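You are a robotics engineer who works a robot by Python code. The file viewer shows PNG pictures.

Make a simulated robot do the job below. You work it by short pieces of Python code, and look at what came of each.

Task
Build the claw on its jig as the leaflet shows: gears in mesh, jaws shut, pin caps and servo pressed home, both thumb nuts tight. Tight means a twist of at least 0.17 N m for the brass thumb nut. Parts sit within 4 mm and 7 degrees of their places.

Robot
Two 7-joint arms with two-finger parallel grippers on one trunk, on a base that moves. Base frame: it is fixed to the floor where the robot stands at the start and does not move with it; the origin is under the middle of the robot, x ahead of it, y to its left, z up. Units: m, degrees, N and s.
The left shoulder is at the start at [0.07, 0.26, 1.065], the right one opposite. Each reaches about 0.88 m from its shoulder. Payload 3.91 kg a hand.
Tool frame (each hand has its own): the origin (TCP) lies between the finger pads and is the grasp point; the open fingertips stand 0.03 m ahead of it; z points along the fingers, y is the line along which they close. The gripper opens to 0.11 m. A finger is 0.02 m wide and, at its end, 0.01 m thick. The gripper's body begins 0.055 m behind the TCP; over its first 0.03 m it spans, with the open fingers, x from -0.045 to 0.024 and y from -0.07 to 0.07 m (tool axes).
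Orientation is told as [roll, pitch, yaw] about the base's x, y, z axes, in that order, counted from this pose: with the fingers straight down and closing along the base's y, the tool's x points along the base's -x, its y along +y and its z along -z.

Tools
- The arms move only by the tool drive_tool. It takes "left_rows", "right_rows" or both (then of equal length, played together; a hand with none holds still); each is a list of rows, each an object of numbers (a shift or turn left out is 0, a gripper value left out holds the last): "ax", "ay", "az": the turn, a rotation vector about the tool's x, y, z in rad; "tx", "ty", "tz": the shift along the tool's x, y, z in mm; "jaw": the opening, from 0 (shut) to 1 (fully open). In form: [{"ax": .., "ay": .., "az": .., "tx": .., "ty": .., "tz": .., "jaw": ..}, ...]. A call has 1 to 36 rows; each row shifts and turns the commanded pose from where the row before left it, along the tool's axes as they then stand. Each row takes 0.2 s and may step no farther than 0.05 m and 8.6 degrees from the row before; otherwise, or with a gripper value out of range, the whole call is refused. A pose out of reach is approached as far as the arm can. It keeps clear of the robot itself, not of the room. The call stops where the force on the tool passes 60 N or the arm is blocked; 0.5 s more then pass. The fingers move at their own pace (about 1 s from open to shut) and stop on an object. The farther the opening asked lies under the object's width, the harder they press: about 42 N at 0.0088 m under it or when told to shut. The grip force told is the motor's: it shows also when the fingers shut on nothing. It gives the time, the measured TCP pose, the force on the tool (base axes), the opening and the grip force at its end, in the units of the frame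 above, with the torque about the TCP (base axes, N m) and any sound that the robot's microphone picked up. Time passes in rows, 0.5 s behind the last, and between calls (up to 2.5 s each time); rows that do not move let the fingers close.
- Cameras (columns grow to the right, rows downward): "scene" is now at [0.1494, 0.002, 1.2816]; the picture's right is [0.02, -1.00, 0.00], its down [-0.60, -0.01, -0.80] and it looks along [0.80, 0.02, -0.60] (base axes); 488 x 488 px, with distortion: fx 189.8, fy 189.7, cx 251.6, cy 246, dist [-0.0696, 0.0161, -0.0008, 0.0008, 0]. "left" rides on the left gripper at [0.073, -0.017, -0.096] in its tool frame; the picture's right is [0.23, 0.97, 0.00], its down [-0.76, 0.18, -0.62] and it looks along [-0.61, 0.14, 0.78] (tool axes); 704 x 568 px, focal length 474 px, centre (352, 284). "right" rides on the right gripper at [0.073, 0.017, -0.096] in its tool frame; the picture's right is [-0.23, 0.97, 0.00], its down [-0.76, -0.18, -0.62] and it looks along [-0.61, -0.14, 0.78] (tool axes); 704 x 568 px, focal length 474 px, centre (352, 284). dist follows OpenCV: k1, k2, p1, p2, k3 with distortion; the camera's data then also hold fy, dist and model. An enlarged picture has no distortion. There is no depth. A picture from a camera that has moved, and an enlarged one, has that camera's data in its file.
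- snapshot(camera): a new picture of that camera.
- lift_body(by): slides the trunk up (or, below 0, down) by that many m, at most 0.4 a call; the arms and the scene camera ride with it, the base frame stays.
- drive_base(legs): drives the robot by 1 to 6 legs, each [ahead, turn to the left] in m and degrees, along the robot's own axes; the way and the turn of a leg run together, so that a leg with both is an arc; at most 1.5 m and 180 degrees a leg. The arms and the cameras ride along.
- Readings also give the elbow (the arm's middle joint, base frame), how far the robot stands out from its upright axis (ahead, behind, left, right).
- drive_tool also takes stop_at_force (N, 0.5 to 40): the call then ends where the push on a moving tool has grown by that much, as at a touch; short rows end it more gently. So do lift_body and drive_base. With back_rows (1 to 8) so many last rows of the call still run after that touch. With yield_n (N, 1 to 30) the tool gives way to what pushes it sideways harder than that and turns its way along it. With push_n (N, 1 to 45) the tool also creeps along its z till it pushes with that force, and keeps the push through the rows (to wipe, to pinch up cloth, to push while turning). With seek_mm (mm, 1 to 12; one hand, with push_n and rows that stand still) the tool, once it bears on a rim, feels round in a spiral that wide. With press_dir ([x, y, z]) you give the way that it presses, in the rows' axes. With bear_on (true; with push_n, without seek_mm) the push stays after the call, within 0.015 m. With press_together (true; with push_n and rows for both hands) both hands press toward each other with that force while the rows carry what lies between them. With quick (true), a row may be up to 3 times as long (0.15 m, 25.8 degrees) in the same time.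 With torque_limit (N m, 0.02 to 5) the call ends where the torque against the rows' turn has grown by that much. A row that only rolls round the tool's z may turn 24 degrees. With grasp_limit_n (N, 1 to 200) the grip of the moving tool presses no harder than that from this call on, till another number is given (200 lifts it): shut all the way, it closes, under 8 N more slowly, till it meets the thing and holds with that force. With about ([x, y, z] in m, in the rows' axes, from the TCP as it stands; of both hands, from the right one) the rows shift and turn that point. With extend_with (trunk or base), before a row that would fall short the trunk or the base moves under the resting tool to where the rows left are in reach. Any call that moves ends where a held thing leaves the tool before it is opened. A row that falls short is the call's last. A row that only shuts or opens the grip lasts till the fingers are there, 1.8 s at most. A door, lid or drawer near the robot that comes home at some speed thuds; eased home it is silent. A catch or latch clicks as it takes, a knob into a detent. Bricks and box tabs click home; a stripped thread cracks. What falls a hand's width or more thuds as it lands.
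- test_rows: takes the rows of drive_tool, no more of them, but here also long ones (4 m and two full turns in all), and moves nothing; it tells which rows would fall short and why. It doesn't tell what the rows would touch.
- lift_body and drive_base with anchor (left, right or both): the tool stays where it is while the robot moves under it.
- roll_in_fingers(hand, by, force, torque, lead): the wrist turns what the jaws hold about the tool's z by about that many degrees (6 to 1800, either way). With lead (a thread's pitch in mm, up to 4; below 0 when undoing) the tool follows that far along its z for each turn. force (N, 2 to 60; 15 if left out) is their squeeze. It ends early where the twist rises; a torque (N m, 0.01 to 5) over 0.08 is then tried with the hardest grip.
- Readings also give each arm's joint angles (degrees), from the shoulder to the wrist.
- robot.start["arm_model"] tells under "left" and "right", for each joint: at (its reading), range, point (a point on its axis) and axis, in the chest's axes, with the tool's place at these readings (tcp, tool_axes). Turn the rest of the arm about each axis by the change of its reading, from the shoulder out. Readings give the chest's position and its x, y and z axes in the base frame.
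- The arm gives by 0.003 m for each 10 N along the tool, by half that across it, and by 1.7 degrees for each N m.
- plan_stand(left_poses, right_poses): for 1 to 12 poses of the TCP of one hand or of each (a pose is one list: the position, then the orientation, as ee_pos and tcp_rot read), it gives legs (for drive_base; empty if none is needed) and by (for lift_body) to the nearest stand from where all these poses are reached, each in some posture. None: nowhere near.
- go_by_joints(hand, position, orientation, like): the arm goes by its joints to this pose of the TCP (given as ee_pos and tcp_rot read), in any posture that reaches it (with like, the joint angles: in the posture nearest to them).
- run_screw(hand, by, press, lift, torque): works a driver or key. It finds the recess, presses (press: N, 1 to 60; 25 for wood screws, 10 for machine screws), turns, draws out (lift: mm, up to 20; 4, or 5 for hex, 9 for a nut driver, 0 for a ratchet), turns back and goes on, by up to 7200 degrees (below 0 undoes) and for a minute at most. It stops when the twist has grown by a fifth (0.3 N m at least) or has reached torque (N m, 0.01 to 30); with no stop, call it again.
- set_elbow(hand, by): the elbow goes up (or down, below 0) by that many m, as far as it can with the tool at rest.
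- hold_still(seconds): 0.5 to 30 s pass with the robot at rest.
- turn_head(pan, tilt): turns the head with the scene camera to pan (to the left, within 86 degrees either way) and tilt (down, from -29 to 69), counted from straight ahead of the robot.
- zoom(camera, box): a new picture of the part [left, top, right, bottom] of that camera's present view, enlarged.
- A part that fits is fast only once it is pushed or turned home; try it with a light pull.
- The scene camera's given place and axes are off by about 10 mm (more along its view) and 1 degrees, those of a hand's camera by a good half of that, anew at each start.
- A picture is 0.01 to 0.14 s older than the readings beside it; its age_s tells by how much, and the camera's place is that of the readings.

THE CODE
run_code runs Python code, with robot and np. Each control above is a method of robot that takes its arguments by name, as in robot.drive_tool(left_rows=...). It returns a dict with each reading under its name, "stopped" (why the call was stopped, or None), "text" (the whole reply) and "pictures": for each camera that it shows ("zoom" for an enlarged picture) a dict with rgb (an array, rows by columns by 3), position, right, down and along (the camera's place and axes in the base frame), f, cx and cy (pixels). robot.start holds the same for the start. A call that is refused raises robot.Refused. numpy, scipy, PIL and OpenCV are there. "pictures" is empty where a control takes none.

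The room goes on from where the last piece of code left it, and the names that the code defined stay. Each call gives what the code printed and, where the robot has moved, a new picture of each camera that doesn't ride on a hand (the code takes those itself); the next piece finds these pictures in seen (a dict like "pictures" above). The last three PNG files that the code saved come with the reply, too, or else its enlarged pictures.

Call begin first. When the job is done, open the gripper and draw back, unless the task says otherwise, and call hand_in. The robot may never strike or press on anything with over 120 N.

Request:
begin()

```text
The code runs in /workdir/runs/start0.
clock: 0.0
left_ee_pos: [0.5995, 0.2237, 1.0269]
left_tcp_rot: [-0.1, 0.1, 0.0]
left_wrist_force: [-0.2, -0.3, 1.1]
left_torque: [0.01, -0.01, 0.01]
left_width: 0.1099
left_finger_force: 0.1
left_joint angles: [127.1, 15.0, -122.2, 70.8, -83.6, 40.3, 137.7]
left_elbow: [0.375, 0.3357, 1.2763]
right_ee_pos: [0.5502, -0.2672, 1.0117]
right_tcp_rot: [0.0, 0.0, 0.0]
right_wrist_force: [-0.5, 0.9, -0.7]
right_torque: [-0.02, 0.0, -0.01]
right_width: 0.1098
right_finger_force: 0.1
right_joint angles: [128.4, 27.6, -116.8, 89.6, -83.6, 33.4, 145.8]
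right_elbow: [0.352, -0.4115, 1.2717]
trunk travel left (down, up): [-0.575, 0.365]
robot x, y, heading: [-0.0032, 0.0032, -0.0]
stands out: [0.653, 0.284, 0.416, 0.492]
chest position: [0.0005, 0.0001, 1.0642]
chest axes: [[1.0, 0.0, -0.0002], [0.0, 1.0, 0.0], [0.0002, 0.0, 1.0]]
head pan, tilt: [1.2, 36.7]
at 0 s; pictures: scene
```

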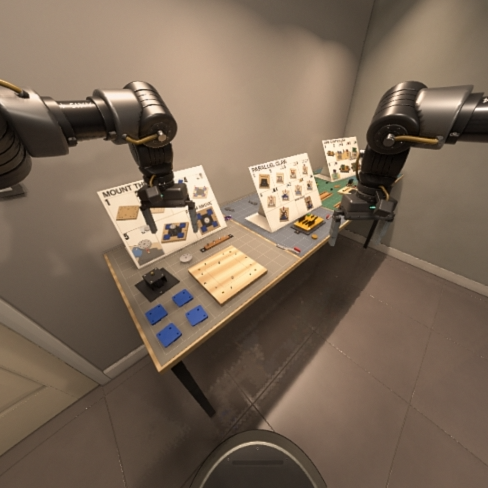

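```python
print(robot.start.keys())
print(robot.start['text'])
z=robot.zoom(camera="scene", box=[230,130,380,280])
print({k:v for k,v in z['pictures']['zoom'].items() if k!='rgb'})
print(z['pictures']['zoom']['rgb'].shape)
from PIL import Image
Image.fromarray(z['pictures']['zoom']['rgb']).save('a.png')
for c in ['left','right']:
    s=robot.snapshot(camera=c)
    Image.fromarray(s['pictures'][c]['rgb']).save(c+'.png')
print(robot.start['arm_model'])
```

```text
dict_keys(['stopped', 'text', 'clock', 'left_ee_pos', 'left_tcp_rot', 'left_wrist_force', 'left_torque', 'left_width', 'left_finger_force', 'left_joint angles', 'left_elbow', 'right_ee_pos', 'right_tcp_rot', 'right_wrist_force', 'right_torque', 'right_width', 'right_finger_force', 'right_joint angles', 'right_elbow', 'trunk travel left (down, up)', 'robot x, y, heading', 'stands out', 'chest position', 'chest axes', 'head pan, tilt', 'pictures', 'arm_model'])
clock: 0.0
left_ee_pos: [0.5995, 0.2237, 1.0269]
left_tcp_rot: [-0.1, 0.1, 0.0]
left_wrist_force: [-0.2, -0.3, 1.1]
left_torque: [0.01, -0.01, 0.01]
left_width: 0.1099
left_finger_force: 0.1
left_joint angles: [127.1, 15.0, -122.2, 70.8, -83.6, 40.3, 137.7]
left_elbow: [0.375, 0.3357, 1.2763]
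right_ee_pos: [0.5502, -0.2672, 1.0117]
right_tcp_rot: [0.0, 0.0, 0.0]
right_wrist_force: [-0.5, 0.9, -0.7]
right_torque: [-0.02, 0.0, -0.01]
right_width: 0.1098
right_finger_force: 0.1
right_joint angles: [128.4, 27.6, -116.8, 89.6, -83.6, 33.4, 145.8]
right_elbow: [0.352, -0.4115, 1.2717]
trunk travel left (down, up): [-0.575, 0.365]
robot x, y, heading: [-0.0032, 0.0032, -0.0]
stands out: [0.653, 0.284, 0.416, 0.492]
chest position: [0.0005, 0.0001, 1.0642]
chest axes: [[1.0, 0.0, -0.0002], [0.0, 1.0, 0.0], [0.0002, 0.0, 1.0]]
head pan, tilt: [1.2, 36.7]
{'position': array([0.1494, 0.002 , 1.2816]), 'right': array([ 0.0208, -0.9998,  0.    ]), 'down': array([-0.5977, -0.0124, -0.8016]), 'along': array([ 0.8015,  0.0167, -0.5978]), 'f': 590.3, 'cx': 68.9, 'cy': 378.6, 'age_s': 0.101}
(488, 488, 3)
{'left': {'at': [127.14, 14.99, -122.22, 70.77, -83.65, 40.35, 137.67], 'range': [[-66.0, 170.0], [-23.0, 147.0], [-147.0, 147.0], [2.0, 144.0], [-84.0, 84.0], [-115.0, 115.0], [-172.0, 172.0]], 'point': [[0.0698, 0.1878, 0.0001], [0.0698, 0.2602, 0.0001], [0.1572, 0.2896, 0.0663], [0.3765, 0.3327, 0.2117], [0.5616, 0.1893, 0.2122], [0.5987, 0.2231, 0.1531], [0.5987, 0.2231, 0.0981]], 'axis': [[0.0, -1.0, 0.0], [-0.6039, 0.0, 0.797], [-0.7699, -0.2587, -0.5834], [0.401, 0.515, -0.7576], [-0.5635, -0.5134, -0.6472], [-0.6735, 0.7392, 0.0], [0.0001, 0.0002, 1.0]], 'slides': [False, False, False, False, False, False, False], 'tcp': [0.5987, 0.2231, -0.0369], 'tool_axes': [[-1.0, -0.0001, 0.0001], [-0.0001, 1.0, -0.0002], [-0.0001, -0.0002, -1.0]]}, 'right': {'at': [128.4, 27.59, -116.76, 89.62, -83.65, 33.44, 145.84], 'range': [[-66.0, 170.0], [-23.0, 147.0], [-147.0, 147.0], [2.0, 144.0], [-84.0, 84.0], [-115.0, 115.0], [-172.0, 172.0]], 'point': [[0.0698, -0.1878, 0.0001], [0.0698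, -0.2601, 0.0001], [0.1486, -0.3127, 0.0626], [0.3513, -0.4108, 0.2055], [0.5139, -0.2424, 0.2012], [0.5493, -0.2664, 0.1365], [0.5493, -0.2664, 0.0815]], 'axis': [[0.0, -1.0, 0.0], [0.6213, 0.0, -0.7836], [0.6945, -0.4631, 0.5506], [-0.3913, 0.3991, 0.8292], [0.6905, -0.4684, 0.5513], [0.5614, 0.8276, 0.0], [0.0002, -0.0002, -1.0]], 'slides': [False, False, False, False, False, False, False], 'tcp': [0.5493, -0.2664, -0.0535], 'tool_axes': [[-1.0, -0.0002, -0.0002], [-0.0002, 1.0, -0.0002], [0.0002, -0.0002, -1.0]]}}
at 0 s; pictures: a.png, left.png, right.png
```

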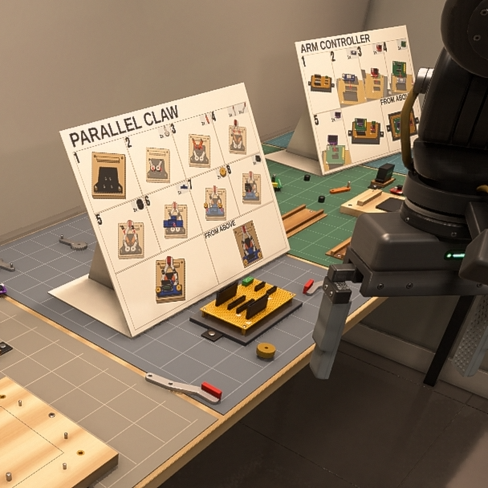

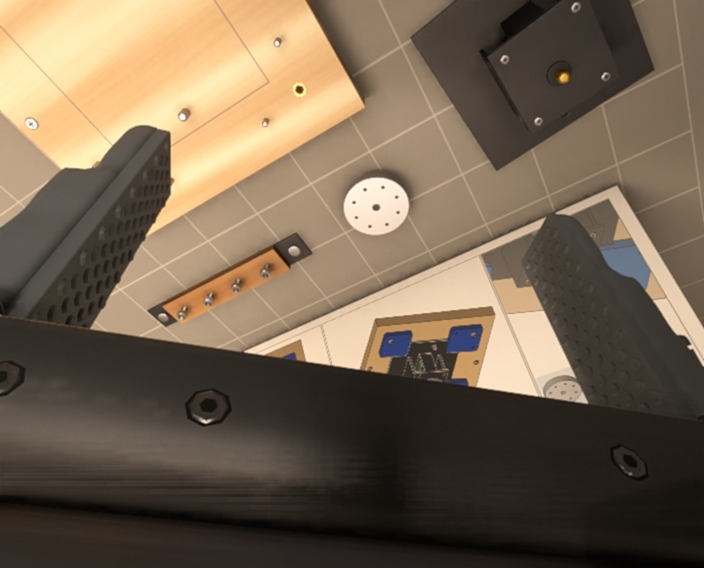

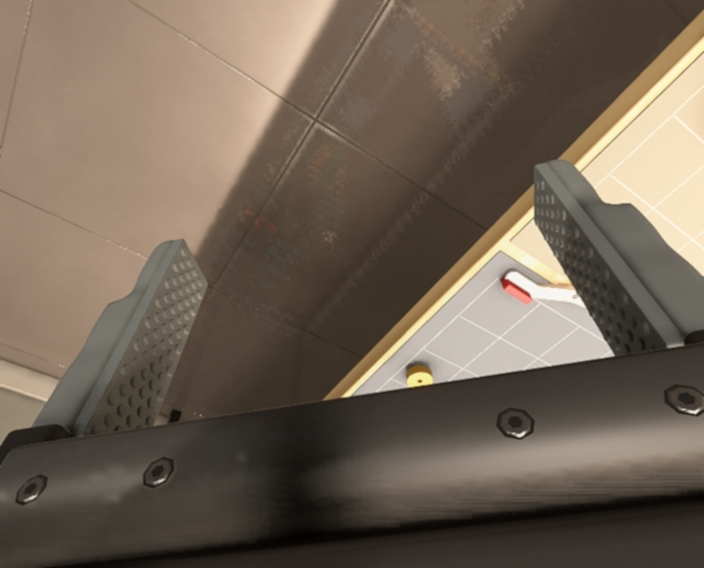

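```python
import cv2
from scipy.spatial.transform import Rotation as R
np.set_printoptions(precision=4, suppress=True)
def ray(p,u,v):
    if 'dist' in p and p['dist'] is not None:
        K=np.array([[p['f'],0,p['cx']],[0,p.get('fy',p['f']),p['cy']],[0,0,1.]])
        x,y=cv2.undistortPoints(np.array([[[u,v]]],float),K,np.array(p['dist'],float))[0,0]
    else:
        x=(u-p['cx'])/p['f']; y=(v-p['cy'])/p['f']
    d=np.array(p['along'])+x*np.array(p['right'])+y*np.array(p['down'])
    return np.array(p['position'],float), d/np.linalg.norm(d)
def onz(p,u,v,z):
    o,d=ray(p,u,v); return o+d*(z-o[2])/d[2]
def tri(obs):
    A=np.zeros((3,3));b=np.zeros(3);rs=[]
    for p,u,v in obs:
        o,d=ray(p,u,v);M=np.eye(3)-np.outer(d,d);A+=M;b+=M@o;rs.append((o,M))
    X=np.linalg.solve(A,b)
    return X,[float(np.linalg.norm(M@(X-o))) for o,M in rs]
def proj(p,X):
    d=np.array(X)-p['position'];x=d@p['right']/(d@p['along']);y=d@p['down']/(d@p['along'])
    return np.array([p['cx']+p['f']*x,p['cy']+p.get('fy',p['f'])*y])
sc=robot.start['pictures']['scene']
print({k:v for k,v in sc.items() if k!='rgb'})
L=robot.snapshot(camera='left')['pictures']['left']; Rr=robot.snapshot(camera='right')['pictures']['right']
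print({k:v for k,v in L.items() if k!='rgb'})
print(tri([(sc,186,258),(L,376,205)]))
zz=z['pictures']['zoom']
print(tri([(zz,266,349),(Rr,419,377)]))
for uv in [(160,370),(250,299),(300,263),(330,240),(104,253)]:
    print(uv,onz(sc,*uv,0.76))
```

```text
{'position': array([0.1494, 0.002 , 1.2816]), 'right': array([ 0.0208, -0.9998,  0.    ]), 'down': array([-0.5977, -0.0124, -0.8016]), 'along': array([ 0.8015,  0.0167, -0.5978]), 'f': 189.8, 'cx': 251.6, 'cy': 246.0, 'fy': 189.7, 'dist': array([-0.0696,  0.0161, -0.0008,  0.0008,  0.    ]), 'model': 'radial', 'age_s': 0.101}
{'position': array([0.5273, 0.2066, 1.1236]), 'right': array([-0.2256,  0.9742,  0.0009]), 'down': array([0.7621, 0.1759, 0.6231]), 'along': array([ 0.6069,  0.1413, -0.7822]), 'f': 473.6, 'cx': 352.0, 'cy': 284.0, 'age_s': 0.081}
(array([0.6884, 0.2621, 0.8189]), [1.9658815999012196e-05, 1.9658815998849844e-05])
(array([ 0.8386, -0.2635,  0.8135]), [0.008798774680727203, 0.00879877468072679])
(160, 370) [0.3232 0.2356 0.76  ]
(250, 299) [0.5507 0.0158 0.76  ]
(300, 263) [ 0.7356 -0.1853  0.76  ]
(330, 240) [ 0.9052 -0.3629  0.76  ]
(104, 253) [0.7807 0.6876 0.76  ]
at 0 s; pictures: none, as the robot has not moved
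```

```python
r=robot.lift_body(by=0.22)
print(r['text'])
s2=robot.snapshot(camera='scene')['pictures']['scene']
z2=robot.zoom(camera="scene", box=[230,160,380,310])['pictures']['zoom']
Image.fromarray(z2['rgb']).save('a.png')
for uv in [(245,305),(135,335),(290,255),(266,349),(180,385)]:
    print(uv,onz(zz,*uv,0.812))
```

```text
clock: 3.3
left_ee_pos: [0.5989, 0.2219, 1.2468]
left_tcp_rot: [-0.1, 0.2, 0.0]
left_wrist_force: [0.3, -0.4, 0.0]
left_torque: [-0.01, 0.02, 0.03]
left_width: 0.1099
left_finger_force: 0.0
left_joint angles: [127.1, 14.9, -122.1, 70.7, -83.8, 40.3, 137.6]
left_elbow: [0.3775, 0.3316, 1.4969]
right_ee_pos: [0.5512, -0.2664, 1.2308]
right_tcp_rot: [0.0, 0.1, 0.0]
right_wrist_force: [0.0, -1.0, -0.4]
right_torque: [-0.02, -0.01, -0.01]
right_width: 0.1098
right_finger_force: 0.1
right_joint angles: [128.4, 27.6, -116.8, 89.6, -83.7, 33.5, 145.8]
right_elbow: [0.3515, -0.4102, 1.4906]
trunk travel left (down, up): [-0.795, 0.145]
robot x, y, heading: [-0.0032, 0.0032, -0.0]
stands out: [0.654, 0.284, 0.416, 0.492]
chest position: [0.0009, 0.0004, 1.2846]
chest axes: [[1.0, 0.0, -0.0006], [0.0, 1.0, 0.0], [0.0006, 0.0, 1.0]]
head pan, tilt: [1.2, 36.7]
(245, 305) [ 0.9816 -0.2621  0.812 ]
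(135, 335) [ 0.8888 -0.0803  0.812 ]
(290, 255) [ 1.17   -0.3859  0.812 ]
(266, 349) [ 0.8555 -0.2646  0.812 ]
(180, 385) [ 0.768  -0.1309  0.812 ]
at 3 s; pictures: scene, a.png
```

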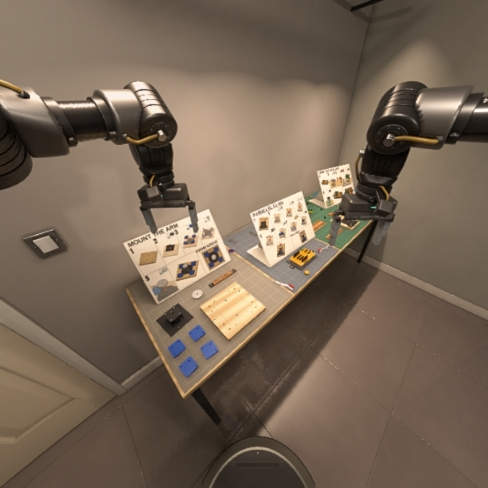

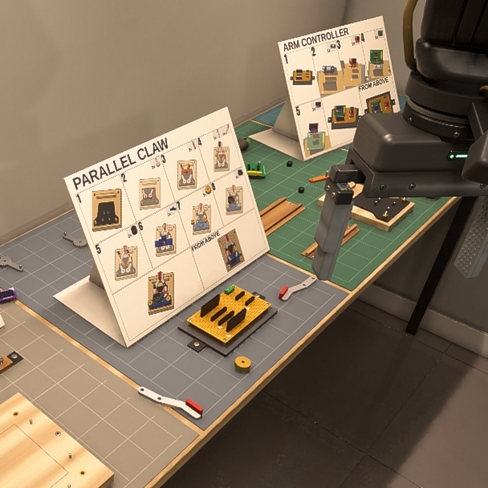

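```python
print(tri([(zz,266,349),(z2,243,363)]))
print(tri([(zz,60,130),(z2,66,178)]))
print(tri([(zz,246,83),(z2,228,107)]))
for uv in [(183,400),(250,336),(310,278),(360,232),(126,290)]:
    print(uv,onz(s2,*uv,0.812))
r=robot.drive_base(legs=[[0,-60],[0.45,0],[0,14.5],[0.45,0]])
print(r['text'])
```

```text
(array([ 0.8476, -0.2636,  0.8168]), [0.0018730487291924002, 0.0018730487291923057])
(array([0.9851, 0.0279, 1.0752]), [0.003447468134200814, 0.0034474681342008097])
(array([ 1.2792, -0.2815,  1.0812]), [0.0007559688559462626, 0.0007559688559464741])
(183, 400) [0.301 0.21  0.812]
(250, 336) [0.5086 0.0157 0.812 ]
(310, 278) [ 0.8122 -0.2751  0.812 ]
(360, 232) [ 1.2493 -0.722   0.812 ]
(126, 290) [0.7103 0.611  0.812 ]
clock: 12.2
left_ee_pos: [1.1313, -0.9713, 1.2486]
left_tcp_rot: [-0.1, 0.0, -44.7]
left_wrist_force: [0.1, 0.5, -0.7]
left_torque: [-0.02, -0.04, -0.02]
left_width: 0.1099
left_finger_force: 0.0
left_joint angles: [127.1, 14.9, -122.0, 70.5, -84.0, 40.3, 137.4]
left_elbow: [1.0512, -0.7379, 1.4977]
right_ee_pos: [0.7507, -1.2849, 1.2315]
right_tcp_rot: [0.0, 0.0, -44.7]
right_wrist_force: [0.3, 0.8, -0.8]
right_torque: [-0.05, 0.01, -0.02]
right_width: 0.1098
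right_finger_force: 0.1
right_joint angles: [128.4, 27.6, -116.7, 89.5, -83.8, 33.4, 145.7]
right_elbow: [0.5127, -1.2492, 1.489]
trunk travel left (down, up): [-0.795, 0.145]
robot x, y, heading: [0.5474, -0.7077, -44.7]
stands out: [0.652, 0.284, 0.416, 0.492]
chest position: [0.549, -0.7076, 1.2833]
chest axes: [[0.7103, -0.7039, 0.001], [0.7039, 0.7103, 0.0001], [-0.0008, 0.0006, 1.0]]
head pan, tilt: [1.2, 36.7]
at 12 s; pictures: scene
```

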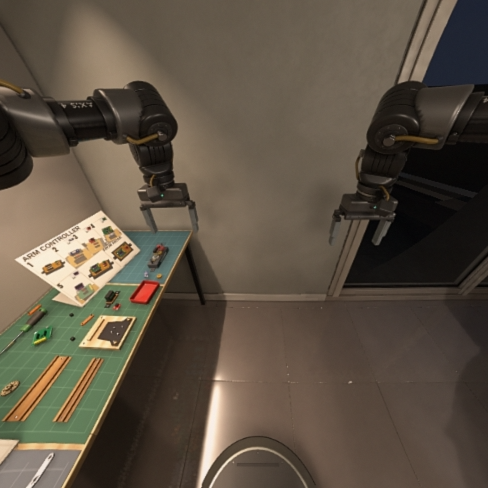

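```python
r=robot.drive_base(legs=[[0,89.2]])
print(r['text'])
r=robot.turn_head(pan=0,tilt=48)
```

```text
clock: 16.6
left_ee_pos: [0.82, -0.1301, 1.2493]
left_tcp_rot: [0.1, 0.1, 44.6]
left_wrist_force: [-0.1, -0.8, -0.9]
left_torque: [0.01, 0.01, 0.02]
left_width: 0.1099
left_finger_force: 0.0
left_joint angles: [127.0, 14.9, -122.0, 70.5, -84.1, 40.3, 137.4]
left_elbow: [0.5853, -0.2045, 1.4976]
right_ee_pos: [1.1287, -0.514, 1.2305]
right_tcp_rot: [-0.1, -0.1, 44.6]
right_wrist_force: [-0.6, -0.5, 1.2]
right_torque: [0.04, 0.02, 0.0]
right_width: 0.1098
right_finger_force: 0.1
right_joint angles: [128.3, 27.7, -116.6, 89.6, -83.9, 33.4, 145.8]
right_elbow: [1.0871, -0.7534, 1.4886]
trunk travel left (down, up): [-0.795, 0.145]
robot x, y, heading: [0.5516, -0.7089, 44.3]
stands out: [0.653, 0.284, 0.415, 0.493]
chest position: [0.5496, -0.7088, 1.2845]
chest axes: [[0.7126, 0.7016, -0.0002], [-0.7016, 0.7126, 0.0007], [0.0006, -0.0003, 1.0]]
head pan, tilt: [1.2, 36.7]
at 18 s; pictures: scene
```

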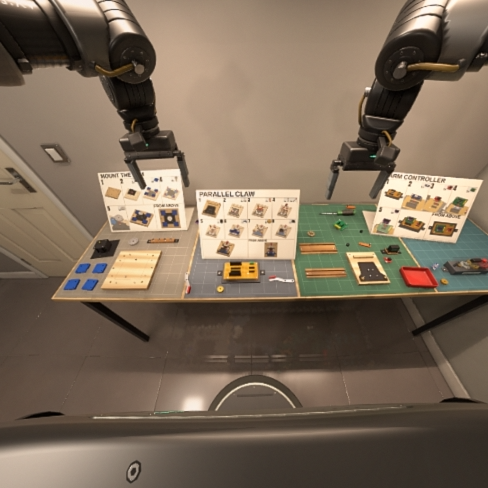

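```python
def zs(cam,box,name=None,scale=1):
    p=robot.zoom(camera=cam,box=box)['pictures']['zoom']
    if name:
        im=Image.fromarray(p['rgb'])
        if scale!=1: im=im.resize((int(im.width*scale),int(im.height*scale)),Image.LANCZOS)
        im.save(name)
    return p
za=zs('scene',[190,180,310,300],'a.png',2)
zb=zs('scene',[295,190,415,310],'b.png',2)
zc=zs('scene',[385,200,488,303],'c.png',2)
```

```text
at 18 s; pictures: a.png, b.png, c.png
```

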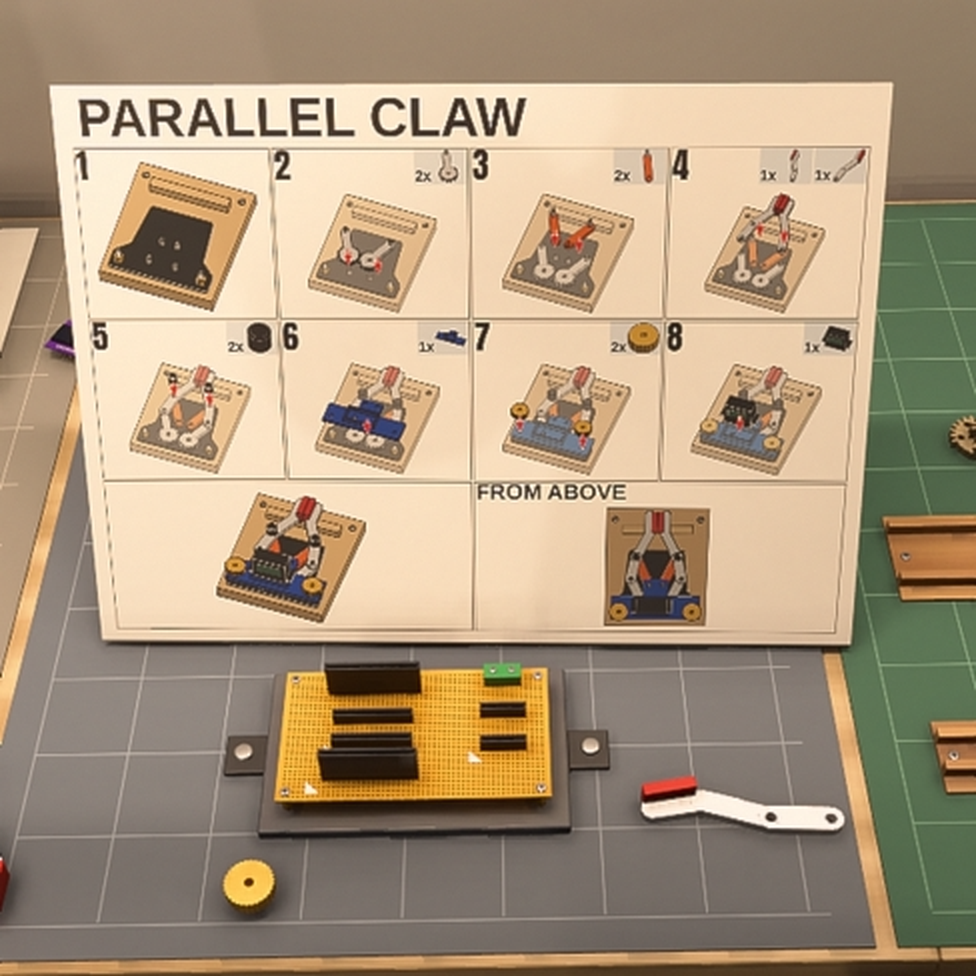

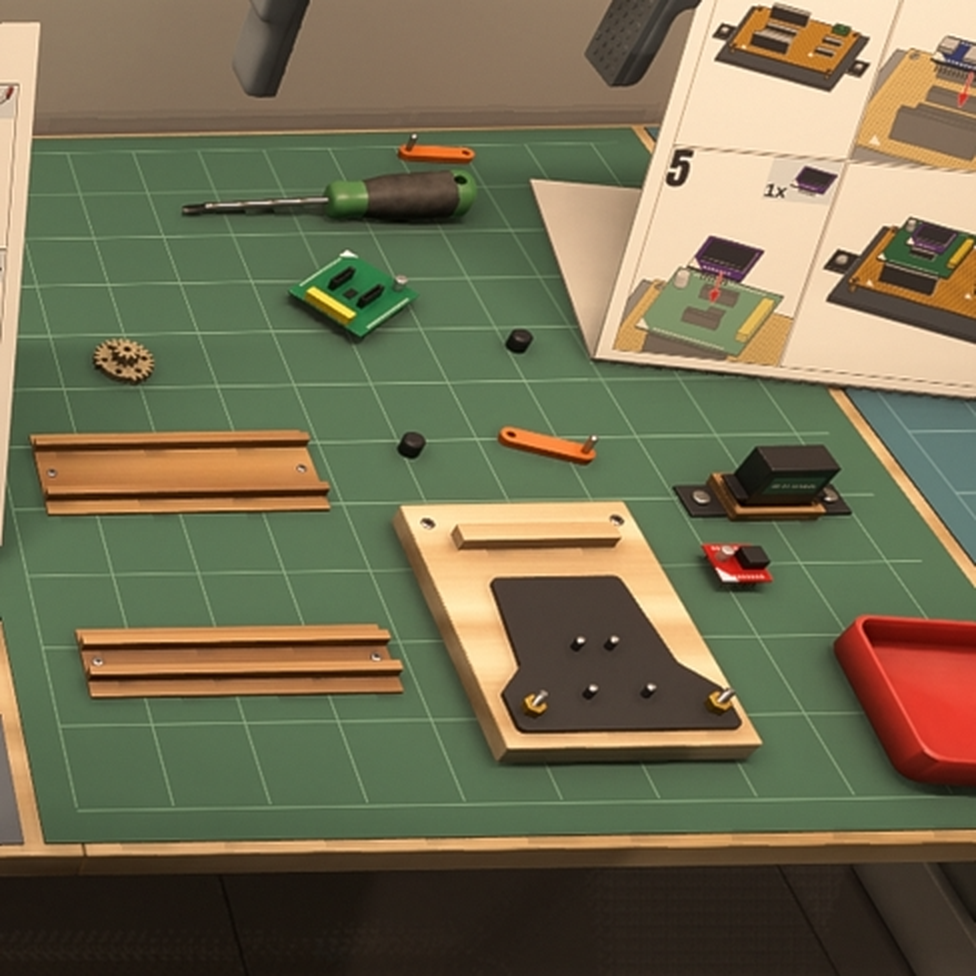

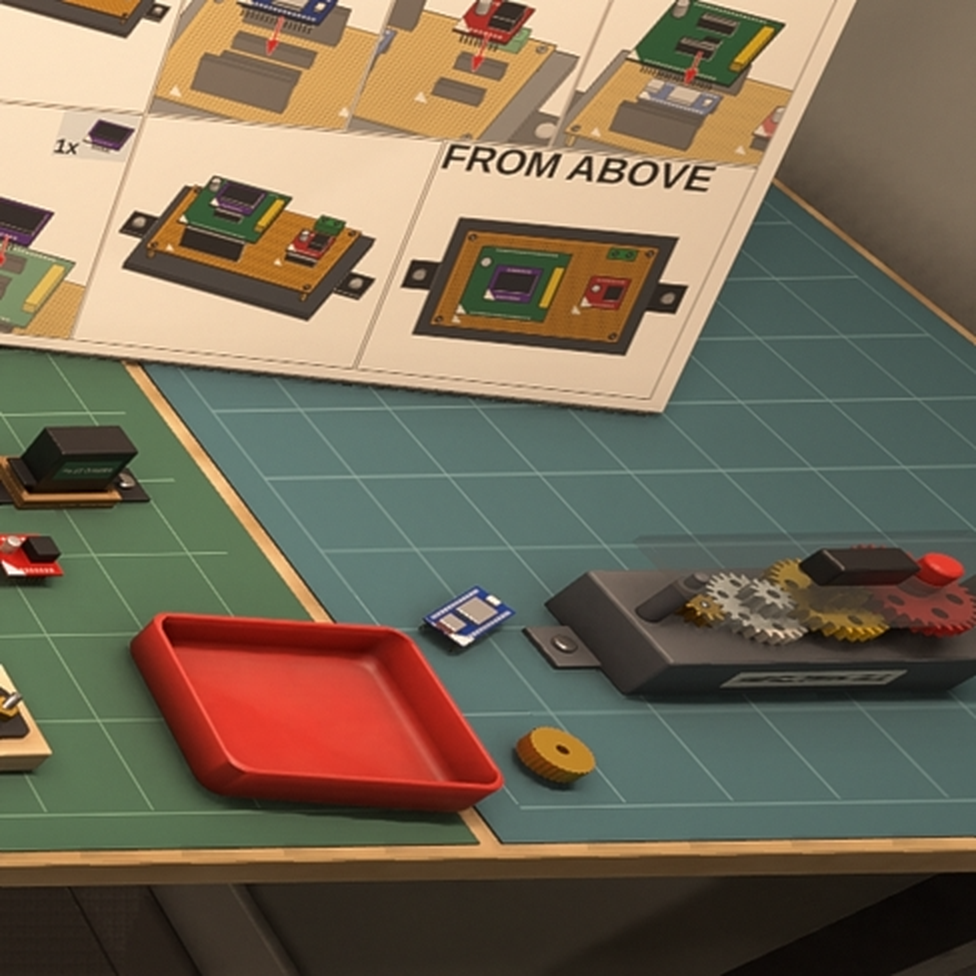

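```python
TH=44.3
RT=R.from_euler('z',TH,degrees=True).as_matrix()   # table frame -> base
R0=np.diag([-1.,1,-1])
def B(p): return RT@np.array(p,float)
def T(p): return RT.T@np.array(p,float)
def rotm(rpy): return R.from_euler('xyz',rpy,degrees=True).as_matrix()@R0
def rotT(yaw=0,pitch=0,roll=0): return RT@rotm([roll,pitch,yaw])
def rpy_of(M): return R.from_matrix(M@R0.T).as_euler('xyz',degrees=True)
S={'r':r}
def upd(r):
    if 'left_ee_pos' in r: S['r']=r
    return r
def pose(h,r=None):
    r=r or S['r']; return np.array(r[h+'_ee_pos']),rotm(r[h+'_tcp_rot'])
def show(h,r=None,tag=''):
    r=r or S['r']; p,M=pose(h,r)
    print(tag,h,'T',T(p),'rpyT',np.round(rpy_of(RT.T@M),1),'F',np.round(T(r[h+'_wrist_force']),1),'Tq',np.round(T(r[h+'_torque']),2),'w',r[h+'_width'],'gf',r[h+'_finger_force'],'stop',r['stopped'])
def mkrows(p0,M0,p1,M1,step=0.04,astep=8.0,n=None,jaw=None):
    rv=R.from_matrix(M0.T@M1).as_rotvec()
    if n is None: n=int(max(1,np.ceil(np.linalg.norm(p1-p0)/step),np.ceil(np.degrees(np.linalg.norm(rv))/astep)))
    rows=[];M=M0.copy();dp=(p1-p0)/n;dR=R.from_rotvec(rv/n).as_matrix()
    for i in range(n):
        t=M.T@dp*1000
        row=dict(tx=float(t[0]),ty=float(t[1]),tz=float(t[2]),ax=float(rv[0]/n),ay=float(rv[1]/n),az=float(rv[2]/n))
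        if jaw is not None: row['jaw']=float(jaw)
        rows.append(row);M=M@dR
    return rows
def drive(h,rows,**kw):
    out=None
    for i in range(0,len(rows),36):
        out=upd(robot.drive_tool(**{h+'_rows':rows[i:i+36]},**kw))
        if out['stopped']: print('STOP',out['stopped']); break
    return out
def test(h,pT,M=None):
    p0,M0=pose(h); M=M0 if M is None else M
    rows=mkrows(p0,M0,B(pT),M,step=0.04,astep=8)
    if len(rows)>36: rows=mkrows(p0,M0,B(pT),M,n=36)
    return robot.test_rows(**{h+'_rows':rows})['text']
def go(h,pT,M=None,step=0.04,astep=8.0,jaw=None,quiet=False,**kw):
    p0,M0=pose(h); M=M0 if M is None else M
    r=drive(h,mkrows(p0,M0,B(pT),M,step,astep,jaw=jaw),**kw)
    if not quiet: show(h)
    return r
def snap(cam,name=None):
    p=robot.snapshot(camera=cam)['pictures'][cam]
    if name: Image.fromarray(p['rgb']).save(name)
    return p
upd(robot.hold_still(seconds=0.5))
show('left');show('right')
print('robot',T([0.5516,-0.7089,0]))
for P in [[0.889,-0.080,.812],[1.17,-0.386,.812],[0.985,0.028,1.075],[1.279,-0.2815,1.081]]: print(T(P))
for n,p,uv in [('jigNL',zb,(505,750)),('jigNR',zb,(760,742)),('jigFL',zb,(400,507)),('jigFR',zb,(630,503)),('link1',zb,(548,447)),('link2',zb,(436,153)),('cap1',zb,(411,447)),('cap2',zb,(518,343)),('servo',zb,(785,490)),('nut1',za,(249,890)),('fingerR',za,(740,812)),('nut2',zc,(555,760)),('edge',zb,(500,840)),('edge2',za,(500,957)),('far',zb,(300,130))]:
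    print(n,T(onz(p,uv[0]/2,uv[1]/2,0.815)))
print(test('left',[0.36,-0.86,1.13],rotT(0,-30)))
```

```text
left T [ 0.4962 -0.6655  1.2491] rpyT [0.  0.  0.2] F [-0.3 -0.4 -0.2] Tq [-0.01  0.01 -0.03] w 0.1099 gf 0.0 stop None
 right T [ 0.4487 -1.1559  1.2306] rpyT [ 0.  -0.1  0.2] F [-0.6 -0.6 -0.1] Tq [-0.01  0.02 -0.01] w 0.1098 gf 0.1 stop None
robot [-0.1003 -0.8926  0.    ]
[ 0.5804 -0.6781  0.812 ]
[ 0.5678 -1.0934  0.812 ]
[ 0.7245 -0.6679  1.075 ]
[ 0.7188 -1.0947  1.081 ]
jigNL [ 0.4298 -1.329   0.815 ]
jigNR [ 0.4348 -1.4653  0.815 ]
jigFL [ 0.596  -1.3299  0.815 ]
jigFR [ 0.5994 -1.4697  0.815 ]
link1 [ 0.645  -1.4388  0.815 ]
link2 [ 0.9492 -1.4763  0.815 ]
cap1 [ 0.6448 -1.3532  0.815 ]
cap2 [ 0.7389 -1.4568  0.815 ]
servo [ 0.6099 -1.5686  0.815 ]
nut1 [ 0.4057 -0.7663  0.815 ]
fingerR [ 0.4502 -1.0107  0.815 ]
nut2 [ 0.4308 -1.705   0.815 ]
edge [ 0.3785 -1.3068  0.815 ]
edge2 [ 0.3707 -0.889   0.815 ]
far [ 0.9787 -1.3808  0.815 ]
left hand would fall short: row 4, 5, 6, 7 (row 4: joint 5, 7 at its end (1 is at the shoulder); short by 0.036 m and 4.0 degrees; another posture of the arm reaches the last pose; with extend_with the robot looks for a place from which the rows are in reach)
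at 18 s; pictures: scene
```

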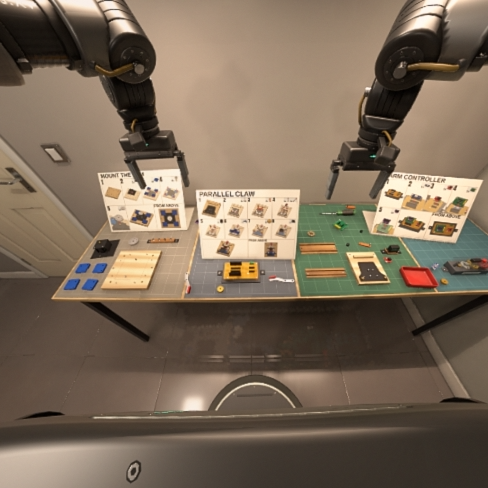

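```python
from scipy.optimize import least_squares
AM=robot.start['arm_model']
def fk(h,q,full=False):
    m=AM[h];Rm=np.eye(3);t=np.zeros(3);pts=[]
    for i in range(7):
        a=np.array(m['axis'][i]);a=a/np.linalg.norm(a);p=np.array(m['point'][i])
        pts.append(Rm@p+t)
        Ri=R.from_rotvec(a*np.radians(q[i]-m['at'][i])).as_matrix()
        t=Rm@(p-Ri@p)+t;Rm=Rm@Ri
    P=Rm@np.array(m['tcp'])+t;M=Rm@np.array(m['tool_axes']).T
    return (P,M,pts) if full else (P,M)
def chest(r=None):
    r=r or S['r'];return np.array(r['chest position']),np.array(r['chest axes']).T
for h in ['left','right']:
    P,M=fk(h,S['r'][h+'_joint angles']);c,C=chest();print(c+C@P,S['r'][h+'_ee_pos'],rpy_of(C@M))
def ik(h,Pc,Mc,q0=None,n=12,seed=0):
    rg=np.array(AM[h]['range']);mid=rg.mean(1);half=(rg[:,1]-rg[:,0])/2;rng=np.random.default_rng(seed);out=[]
    for k in range(n):
        s=np.clip(np.array(q0,float),rg[:,0]+1,rg[:,1]-1) if (k==0 and q0 is not None) else mid+half*rng.uniform(-.8,.8,7)
        def f(q):
            P,M=fk(h,q);return np.r_[(P-Pc)*1000,np.degrees(R.from_matrix(M.T@Mc).as_rotvec())*3,1.0*((q-mid)/half)**3]
        o=least_squares(f,s,bounds=(rg[:,0],rg[:,1]),max_nfev=60)
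        e=np.linalg.norm(o.fun[:6])
        if e<1.5 and not any(np.abs(o.x-x[1]).max()<8 for x in out): out.append((float(np.min(half-np.abs(o.x-mid))),o.x,fk(h,o.x,True)[2][3]))
    return sorted(out,key=lambda x:-x[0])
import time
for Pc in [[0.45,0.05,-0.25],[0.55,0.05,-0.25],[0.55,0.2,-0.25],[0.5,0.1,-0.4],[0.5,0.2,-0.1]]:
    t0=time.time()
    print(Pc)
    for m,q,e in ik('left',np.array(Pc),R0,S['r']['left_joint angles'],n=6): print('  ',round(m),np.round(q),e)
print(time.time()-t0)
```

```text
[ 0.8202 -0.13    1.2488] [0.8199, -0.1297, 1.2491] [ 0.0537  0.057  44.5453]
[ 1.1284 -0.5143  1.231 ] [1.1284, -0.5139, 1.2306] [-0.0174  0.1025 44.4128]
[0.45, 0.05, -0.25]
[0.55, 0.05, -0.25]
   1 [ 104.    3. -113.   84.  -69.   17.  171.] [0.4401 0.2521 0.0834]
[0.55, 0.2, -0.25]
   10 [ 107.   23. -118.   96.  -68.   14.  162.] [0.4169 0.3822 0.0937]
[0.5, 0.1, -0.4]
   3 [  85.   12. -111.   91.  -68.   -5.  169.] [ 0.4435  0.309  -0.0452]
[0.5, 0.2, -0.1]
   2 [ 130.   24. -119.  108.  -68.   30.  170.] [0.3535 0.3925 0.2149]
0.8264858722686768
at 18 s; pictures: none, as the robot has not moved
```

```python
CAM={'left':dict(p=np.array([0.073,-0.017,-0.096])),'right':dict(p=np.array([0.073,0.017,-0.096]))}
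for h in CAM:
    p=snap(h);P,M=pose(h)
    CAM[h]['p']=M.T@(p['position']-P);CAM[h]['R']=M.T@np.array([p['right'],p['down'],p['along']]).T
    print(h,CAM[h])
def ikT(h,pT,M,n=6,dz=0):
    c,C=chest();return ik(h,C.T@(B(pT)-c-[0,0,dz]),C.T@M,S['r'][h+'_joint angles'],n=n)
def lookpose(h,camT,tgtT,spin,px=(352,170)):
    d=B(tgtT)-B(camT);d/=np.linalg.norm(d)
    v=CAM[h]['R']@np.array([(px[0]-352)/473.6,(px[1]-284)/473.6,1]);v/=np.linalg.norm(v)
    M=rotT(0);w=M@v;ax=np.cross(w,d);M=R.from_rotvec(ax/np.linalg.norm(ax)*np.arccos(w@d)).as_matrix()@M
    M=R.from_rotvec(d*np.radians(spin)).as_matrix()@M
    return T(B(camT)-M@CAM[h]['p']),M
for sp in [0,20,40,60,90]:
    p,M=lookpose('left',[0.33,-0.83,1.14],[0.65,-0.88,0.945],sp)
    print(sp,p,rpy_of(RT.T@M),[(round(m),np.round(q)) for m,q,e in ikT('left',p,M)]);print(test('left',p,M))
```

```text
left {'p': array([ 0.0715, -0.0172, -0.0961]), 'R': array([[ 0.2279, -0.7616, -0.6067],
       [ 0.9737,  0.1789,  0.1411],
       [ 0.001 , -0.6229,  0.7823]])}
right {'p': array([ 0.0723,  0.0172, -0.0954]), 'R': array([[-0.2271, -0.7632, -0.605 ],
       [ 0.9739, -0.1783, -0.1406],
       [-0.0005, -0.6211,  0.7838]])}
0 [ 0.4439 -0.8394  1.1002] [ -8.9061 -34.5783  -5.7947] []
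left hand would fall short: row 6 (row 6: joint 5, 7 at its end (1 is at the shoulder); short by 0.04 m and 6.0 degrees; another posture of the arm reaches the last pose; with extend_with the robot looks for a place from which the rows are in reach)
20 [ 0.4432 -0.8483  1.1014] [ 11.4358 -32.2415 -27.4738] [(0, array([ 114.,    5., -112.,  113.,  -68.,  -19.,  172.]))]
every row is in reach
40 [ 0.4409 -0.857   1.0998] [ 28.5992 -24.1729 -46.0473] [(9, array([ 119.,   -5., -119.,  110.,  -69.,  -15.,  163.]))]
every row is in reach
60 [ 0.4373 -0.8642  1.0958] [ 41.448  -12.1514 -60.4832] [(9, array([ 121.,  -14., -124.,  108.,  -73.,  -14.,  153.]))]
every row is in reach
90 [ 0.4304 -0.8707  1.0862] [ 54.3377  10.0402 -76.464 ] []
left hand would fall short: row 11, 12 (row 11: the arm would meet the robot's body; short by 0.011 m and 4.0 degrees; the last pose is in reach with the trunk moved by -0.2 m; with extend_with the robot looks for a place from which the rows are in reach)
at 18 s; pictures: scene
```

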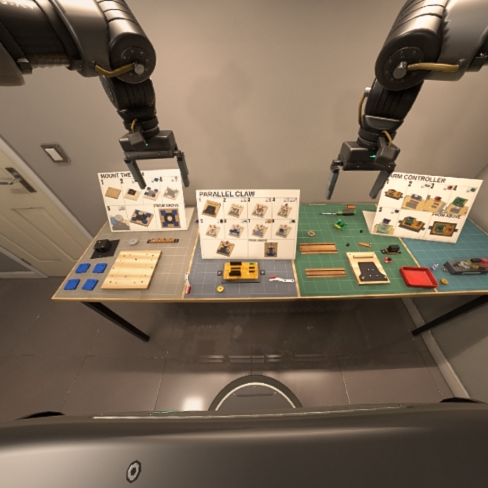

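```python
p,M=lookpose('left',[0.33,-0.83,1.14],[0.65,-0.88,0.945],40)
go('left',p,M)
pl=snap('left','a.png')
```

```text
left T [ 0.4406 -0.8572  1.0994] rpyT [ 28.7 -24.1 -45.8] F [-0.1  0.1  0.6] Tq [-0.02 -0.04 -0.04] w 0.1099 gf 0.1 stop None
at 20 s; pictures: scene, a.png
```

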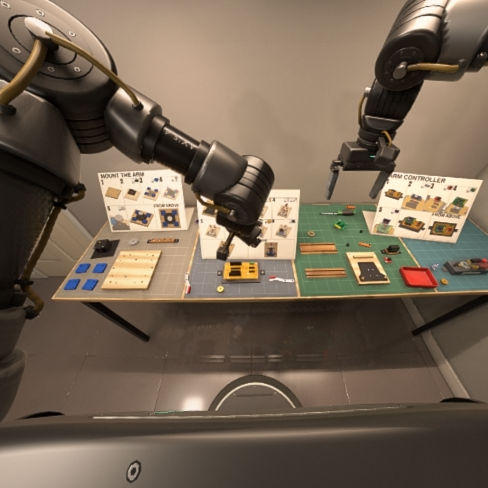

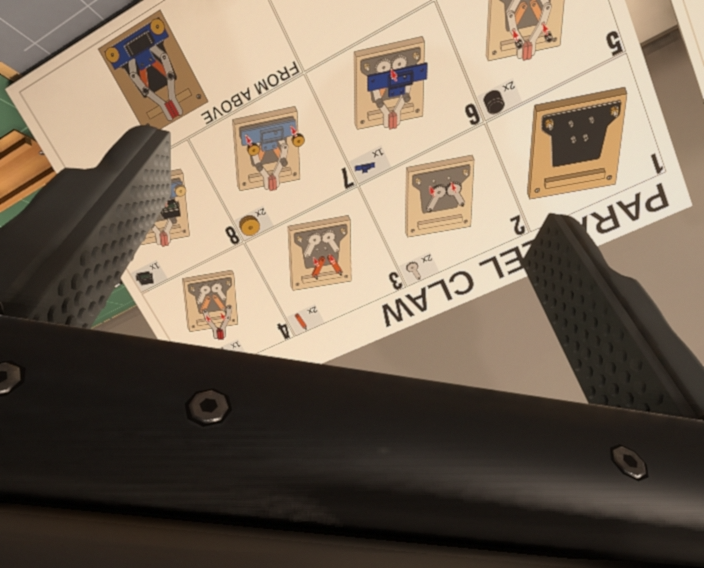

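```python
def rectify(p,O,ex,ey,w,h,ppm):
    # plane picture: O top-left (base), ex right, ey down
    u,v=np.meshgrid(np.arange(int(w*ppm)),np.arange(int(h*ppm)))
    X=O+u[...,None]/ppm*ex+v[...,None]/ppm*ey-p['position']
    zc=X@p['along'];mx=p['cx']+p['f']*(X@p['right'])/zc;my=p['cy']+p['f']*(X@p['down'])/zc
    return cv2.remap(p['rgb'],(mx-0.5).astype(np.float32),(my-0.5).astype(np.float32),cv2.INTER_CUBIC)
LO=B([0.7245,-0.670,1.078]);Lx=B([-0.02,-1,0]);Lx/=np.linalg.norm(Lx);Ly=B([-0.147,0.003,-0.266]);Ly/=np.linalg.norm(Ly)
def onplane(p,u,v,O,n):
    o,d=ray(p,u,v);return o+d*((O-o)@n)/(d@n)
Ln=np.cross(Lx,Ly)
def panel(cam,p,uv,half=75,size=0.10,ppm=7000):
    z=zs(cam,[uv[0]-half,max(0,uv[1]-half),uv[0]+half,max(0,uv[1]-half)+2*half])
    c=onplane(p,*uv,LO,Ln)
    return rectify(z,c-Lx*size/2-Ly*size/2,Lx,Ly,size,size,ppm)
a=[panel('left',pl,uv) for uv in [(575,145),(435,205),(318,262),(208,305)]]
Image.fromarray(np.hstack(a[:2])).save('a.png');Image.fromarray(np.hstack(a[2:])).save('b.png')
a=[panel('left',pl,uv) for uv in [(385,95),(265,160)]]
Image.fromarray(np.hstack(a[:2])).save('c.png')
```

```text
at 20 s; pictures: a.png, b.png, c.png
```

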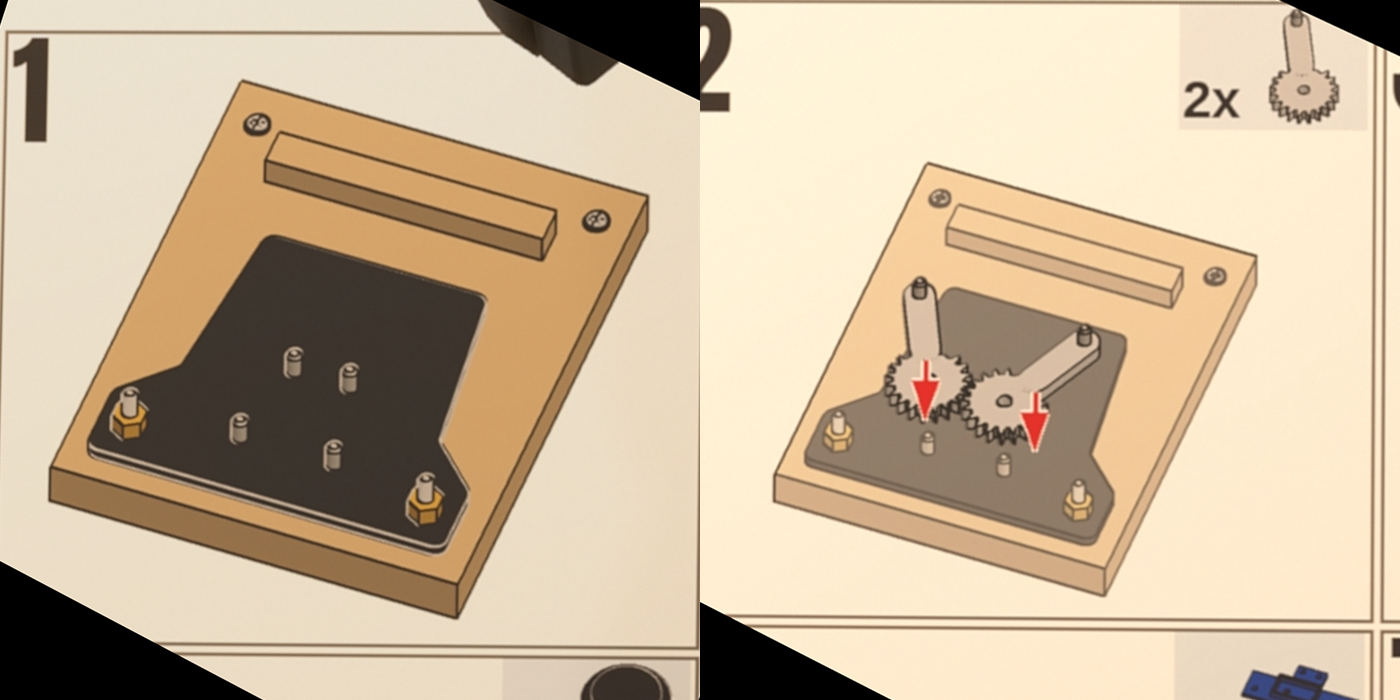

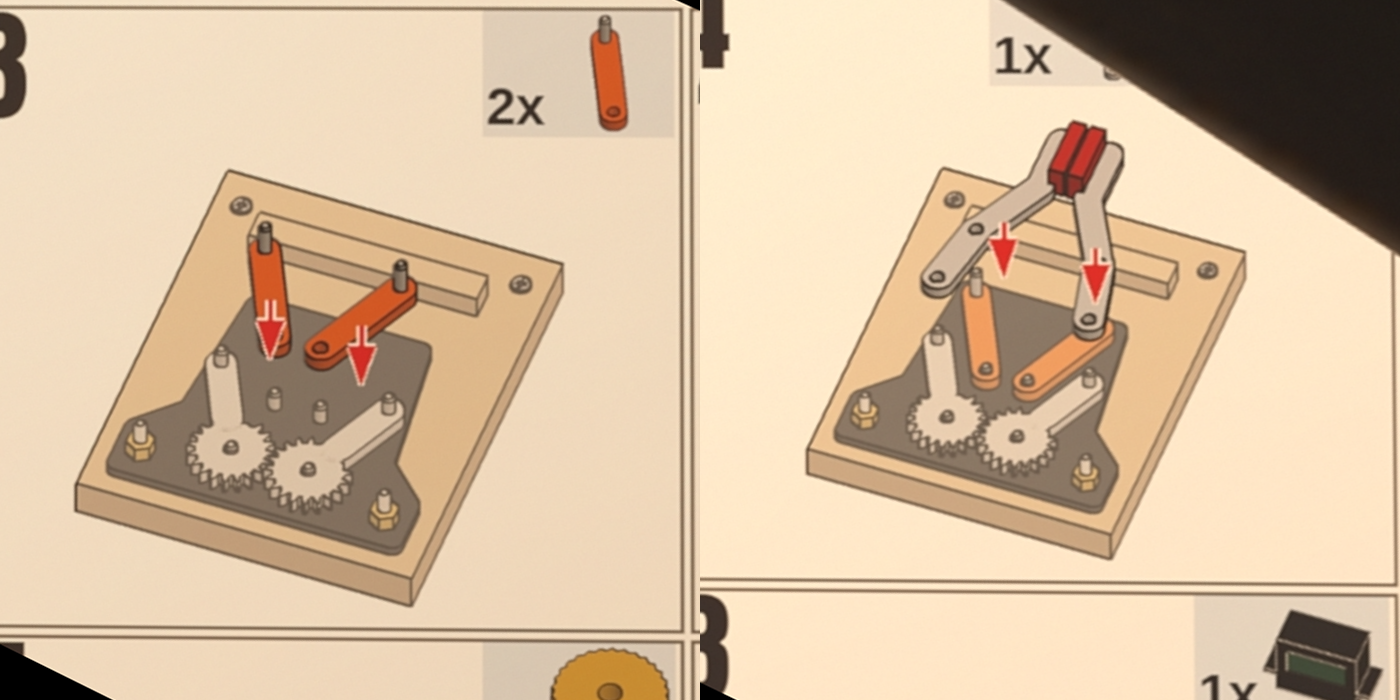

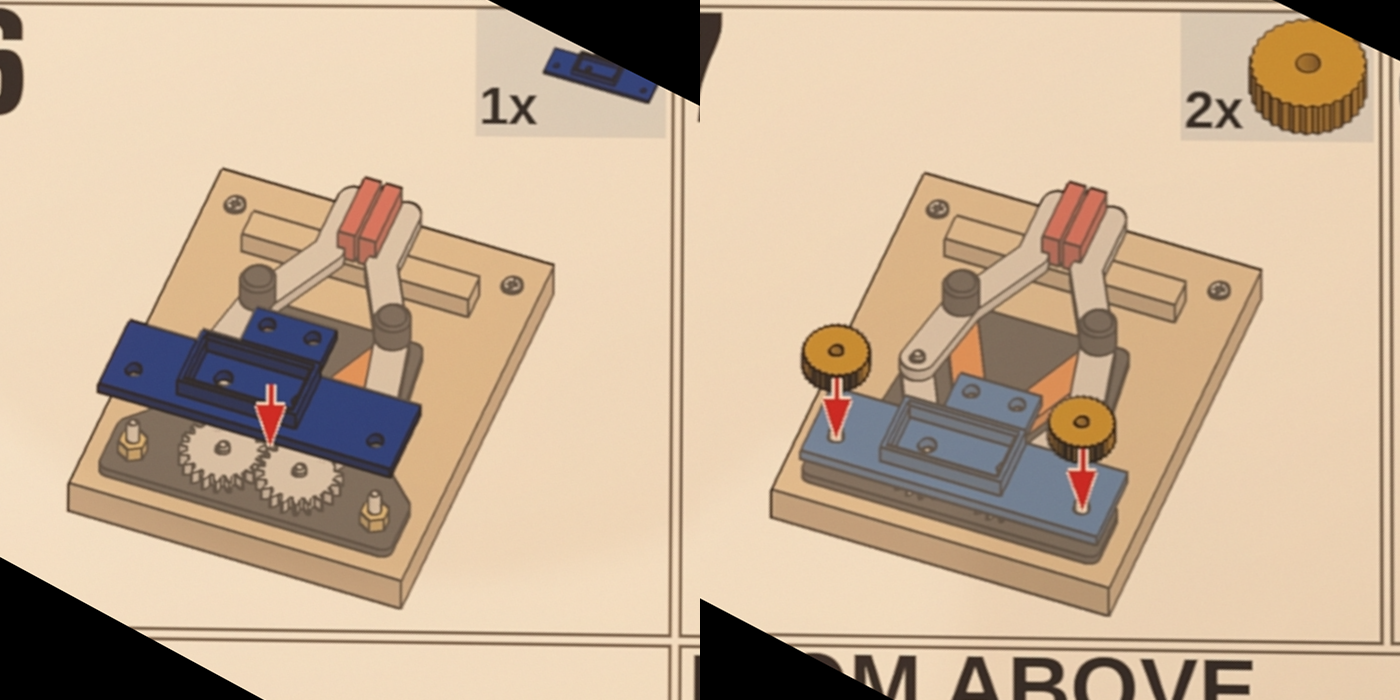

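```python
c5=onplane(pl,520,15,LO,Ln);c8=onplane(pl,165,210,LO,Ln);cA=onplane(pl,150,68,LO,Ln);cF=cA-Lx*0.205
def panelc(cam,c,size=0.10,ppm=7000,half=70):
    p=snap(cam);uv=proj(p,c);print(uv)
    return panel(cam,p,uv,half=half,size=size,ppm=ppm)
p,M=lookpose('left',[0.33,-0.83,1.14],T((c5+cF)/2),40);go('left',p,M)
a5=panelc('left',c5,half=85);aF=panelc('left',cF)
p,M=lookpose('left',[0.34,-0.88,1.12],T((c8+cA)/2),40);print(test('left',p,M));go('left',p,M)
a8=panelc('left',c8);aA=panelc('left',cA,size=0.085,ppm=12000,half=58)
Image.fromarray(np.hstack([a5,a8])).save('a.png');Image.fromarray(aF).save('b.png');Image.fromarray(aA).save('c.png');Image.fromarray(aA).save('above.png');Image.fromarray(aA).save('c.png')
```

```text
left T [ 0.4313 -0.8181  1.0725] rpyT [ 31.3  -4.3 -34.2] F [-0.4 -0.1 -0.3] Tq [-0.01 -0.   -0.01] w 0.1099 gf 0.0 stop None
[412.5162 202.7216]
[295.2989 136.4499]
every row is in reach
 left T [ 0.4346 -0.9288  1.0619] rpyT [ 12.3 -21.6 -47.5] F [-0.6 -0.1 -0.6] Tq [ 0.01 -0.05  0.03] w 0.1099 gf 0.0 stop None
[343.1076 237.3021]
[354.3729  97.0883]
at 23 s; pictures: scene, b.png, above.png, c.png
```

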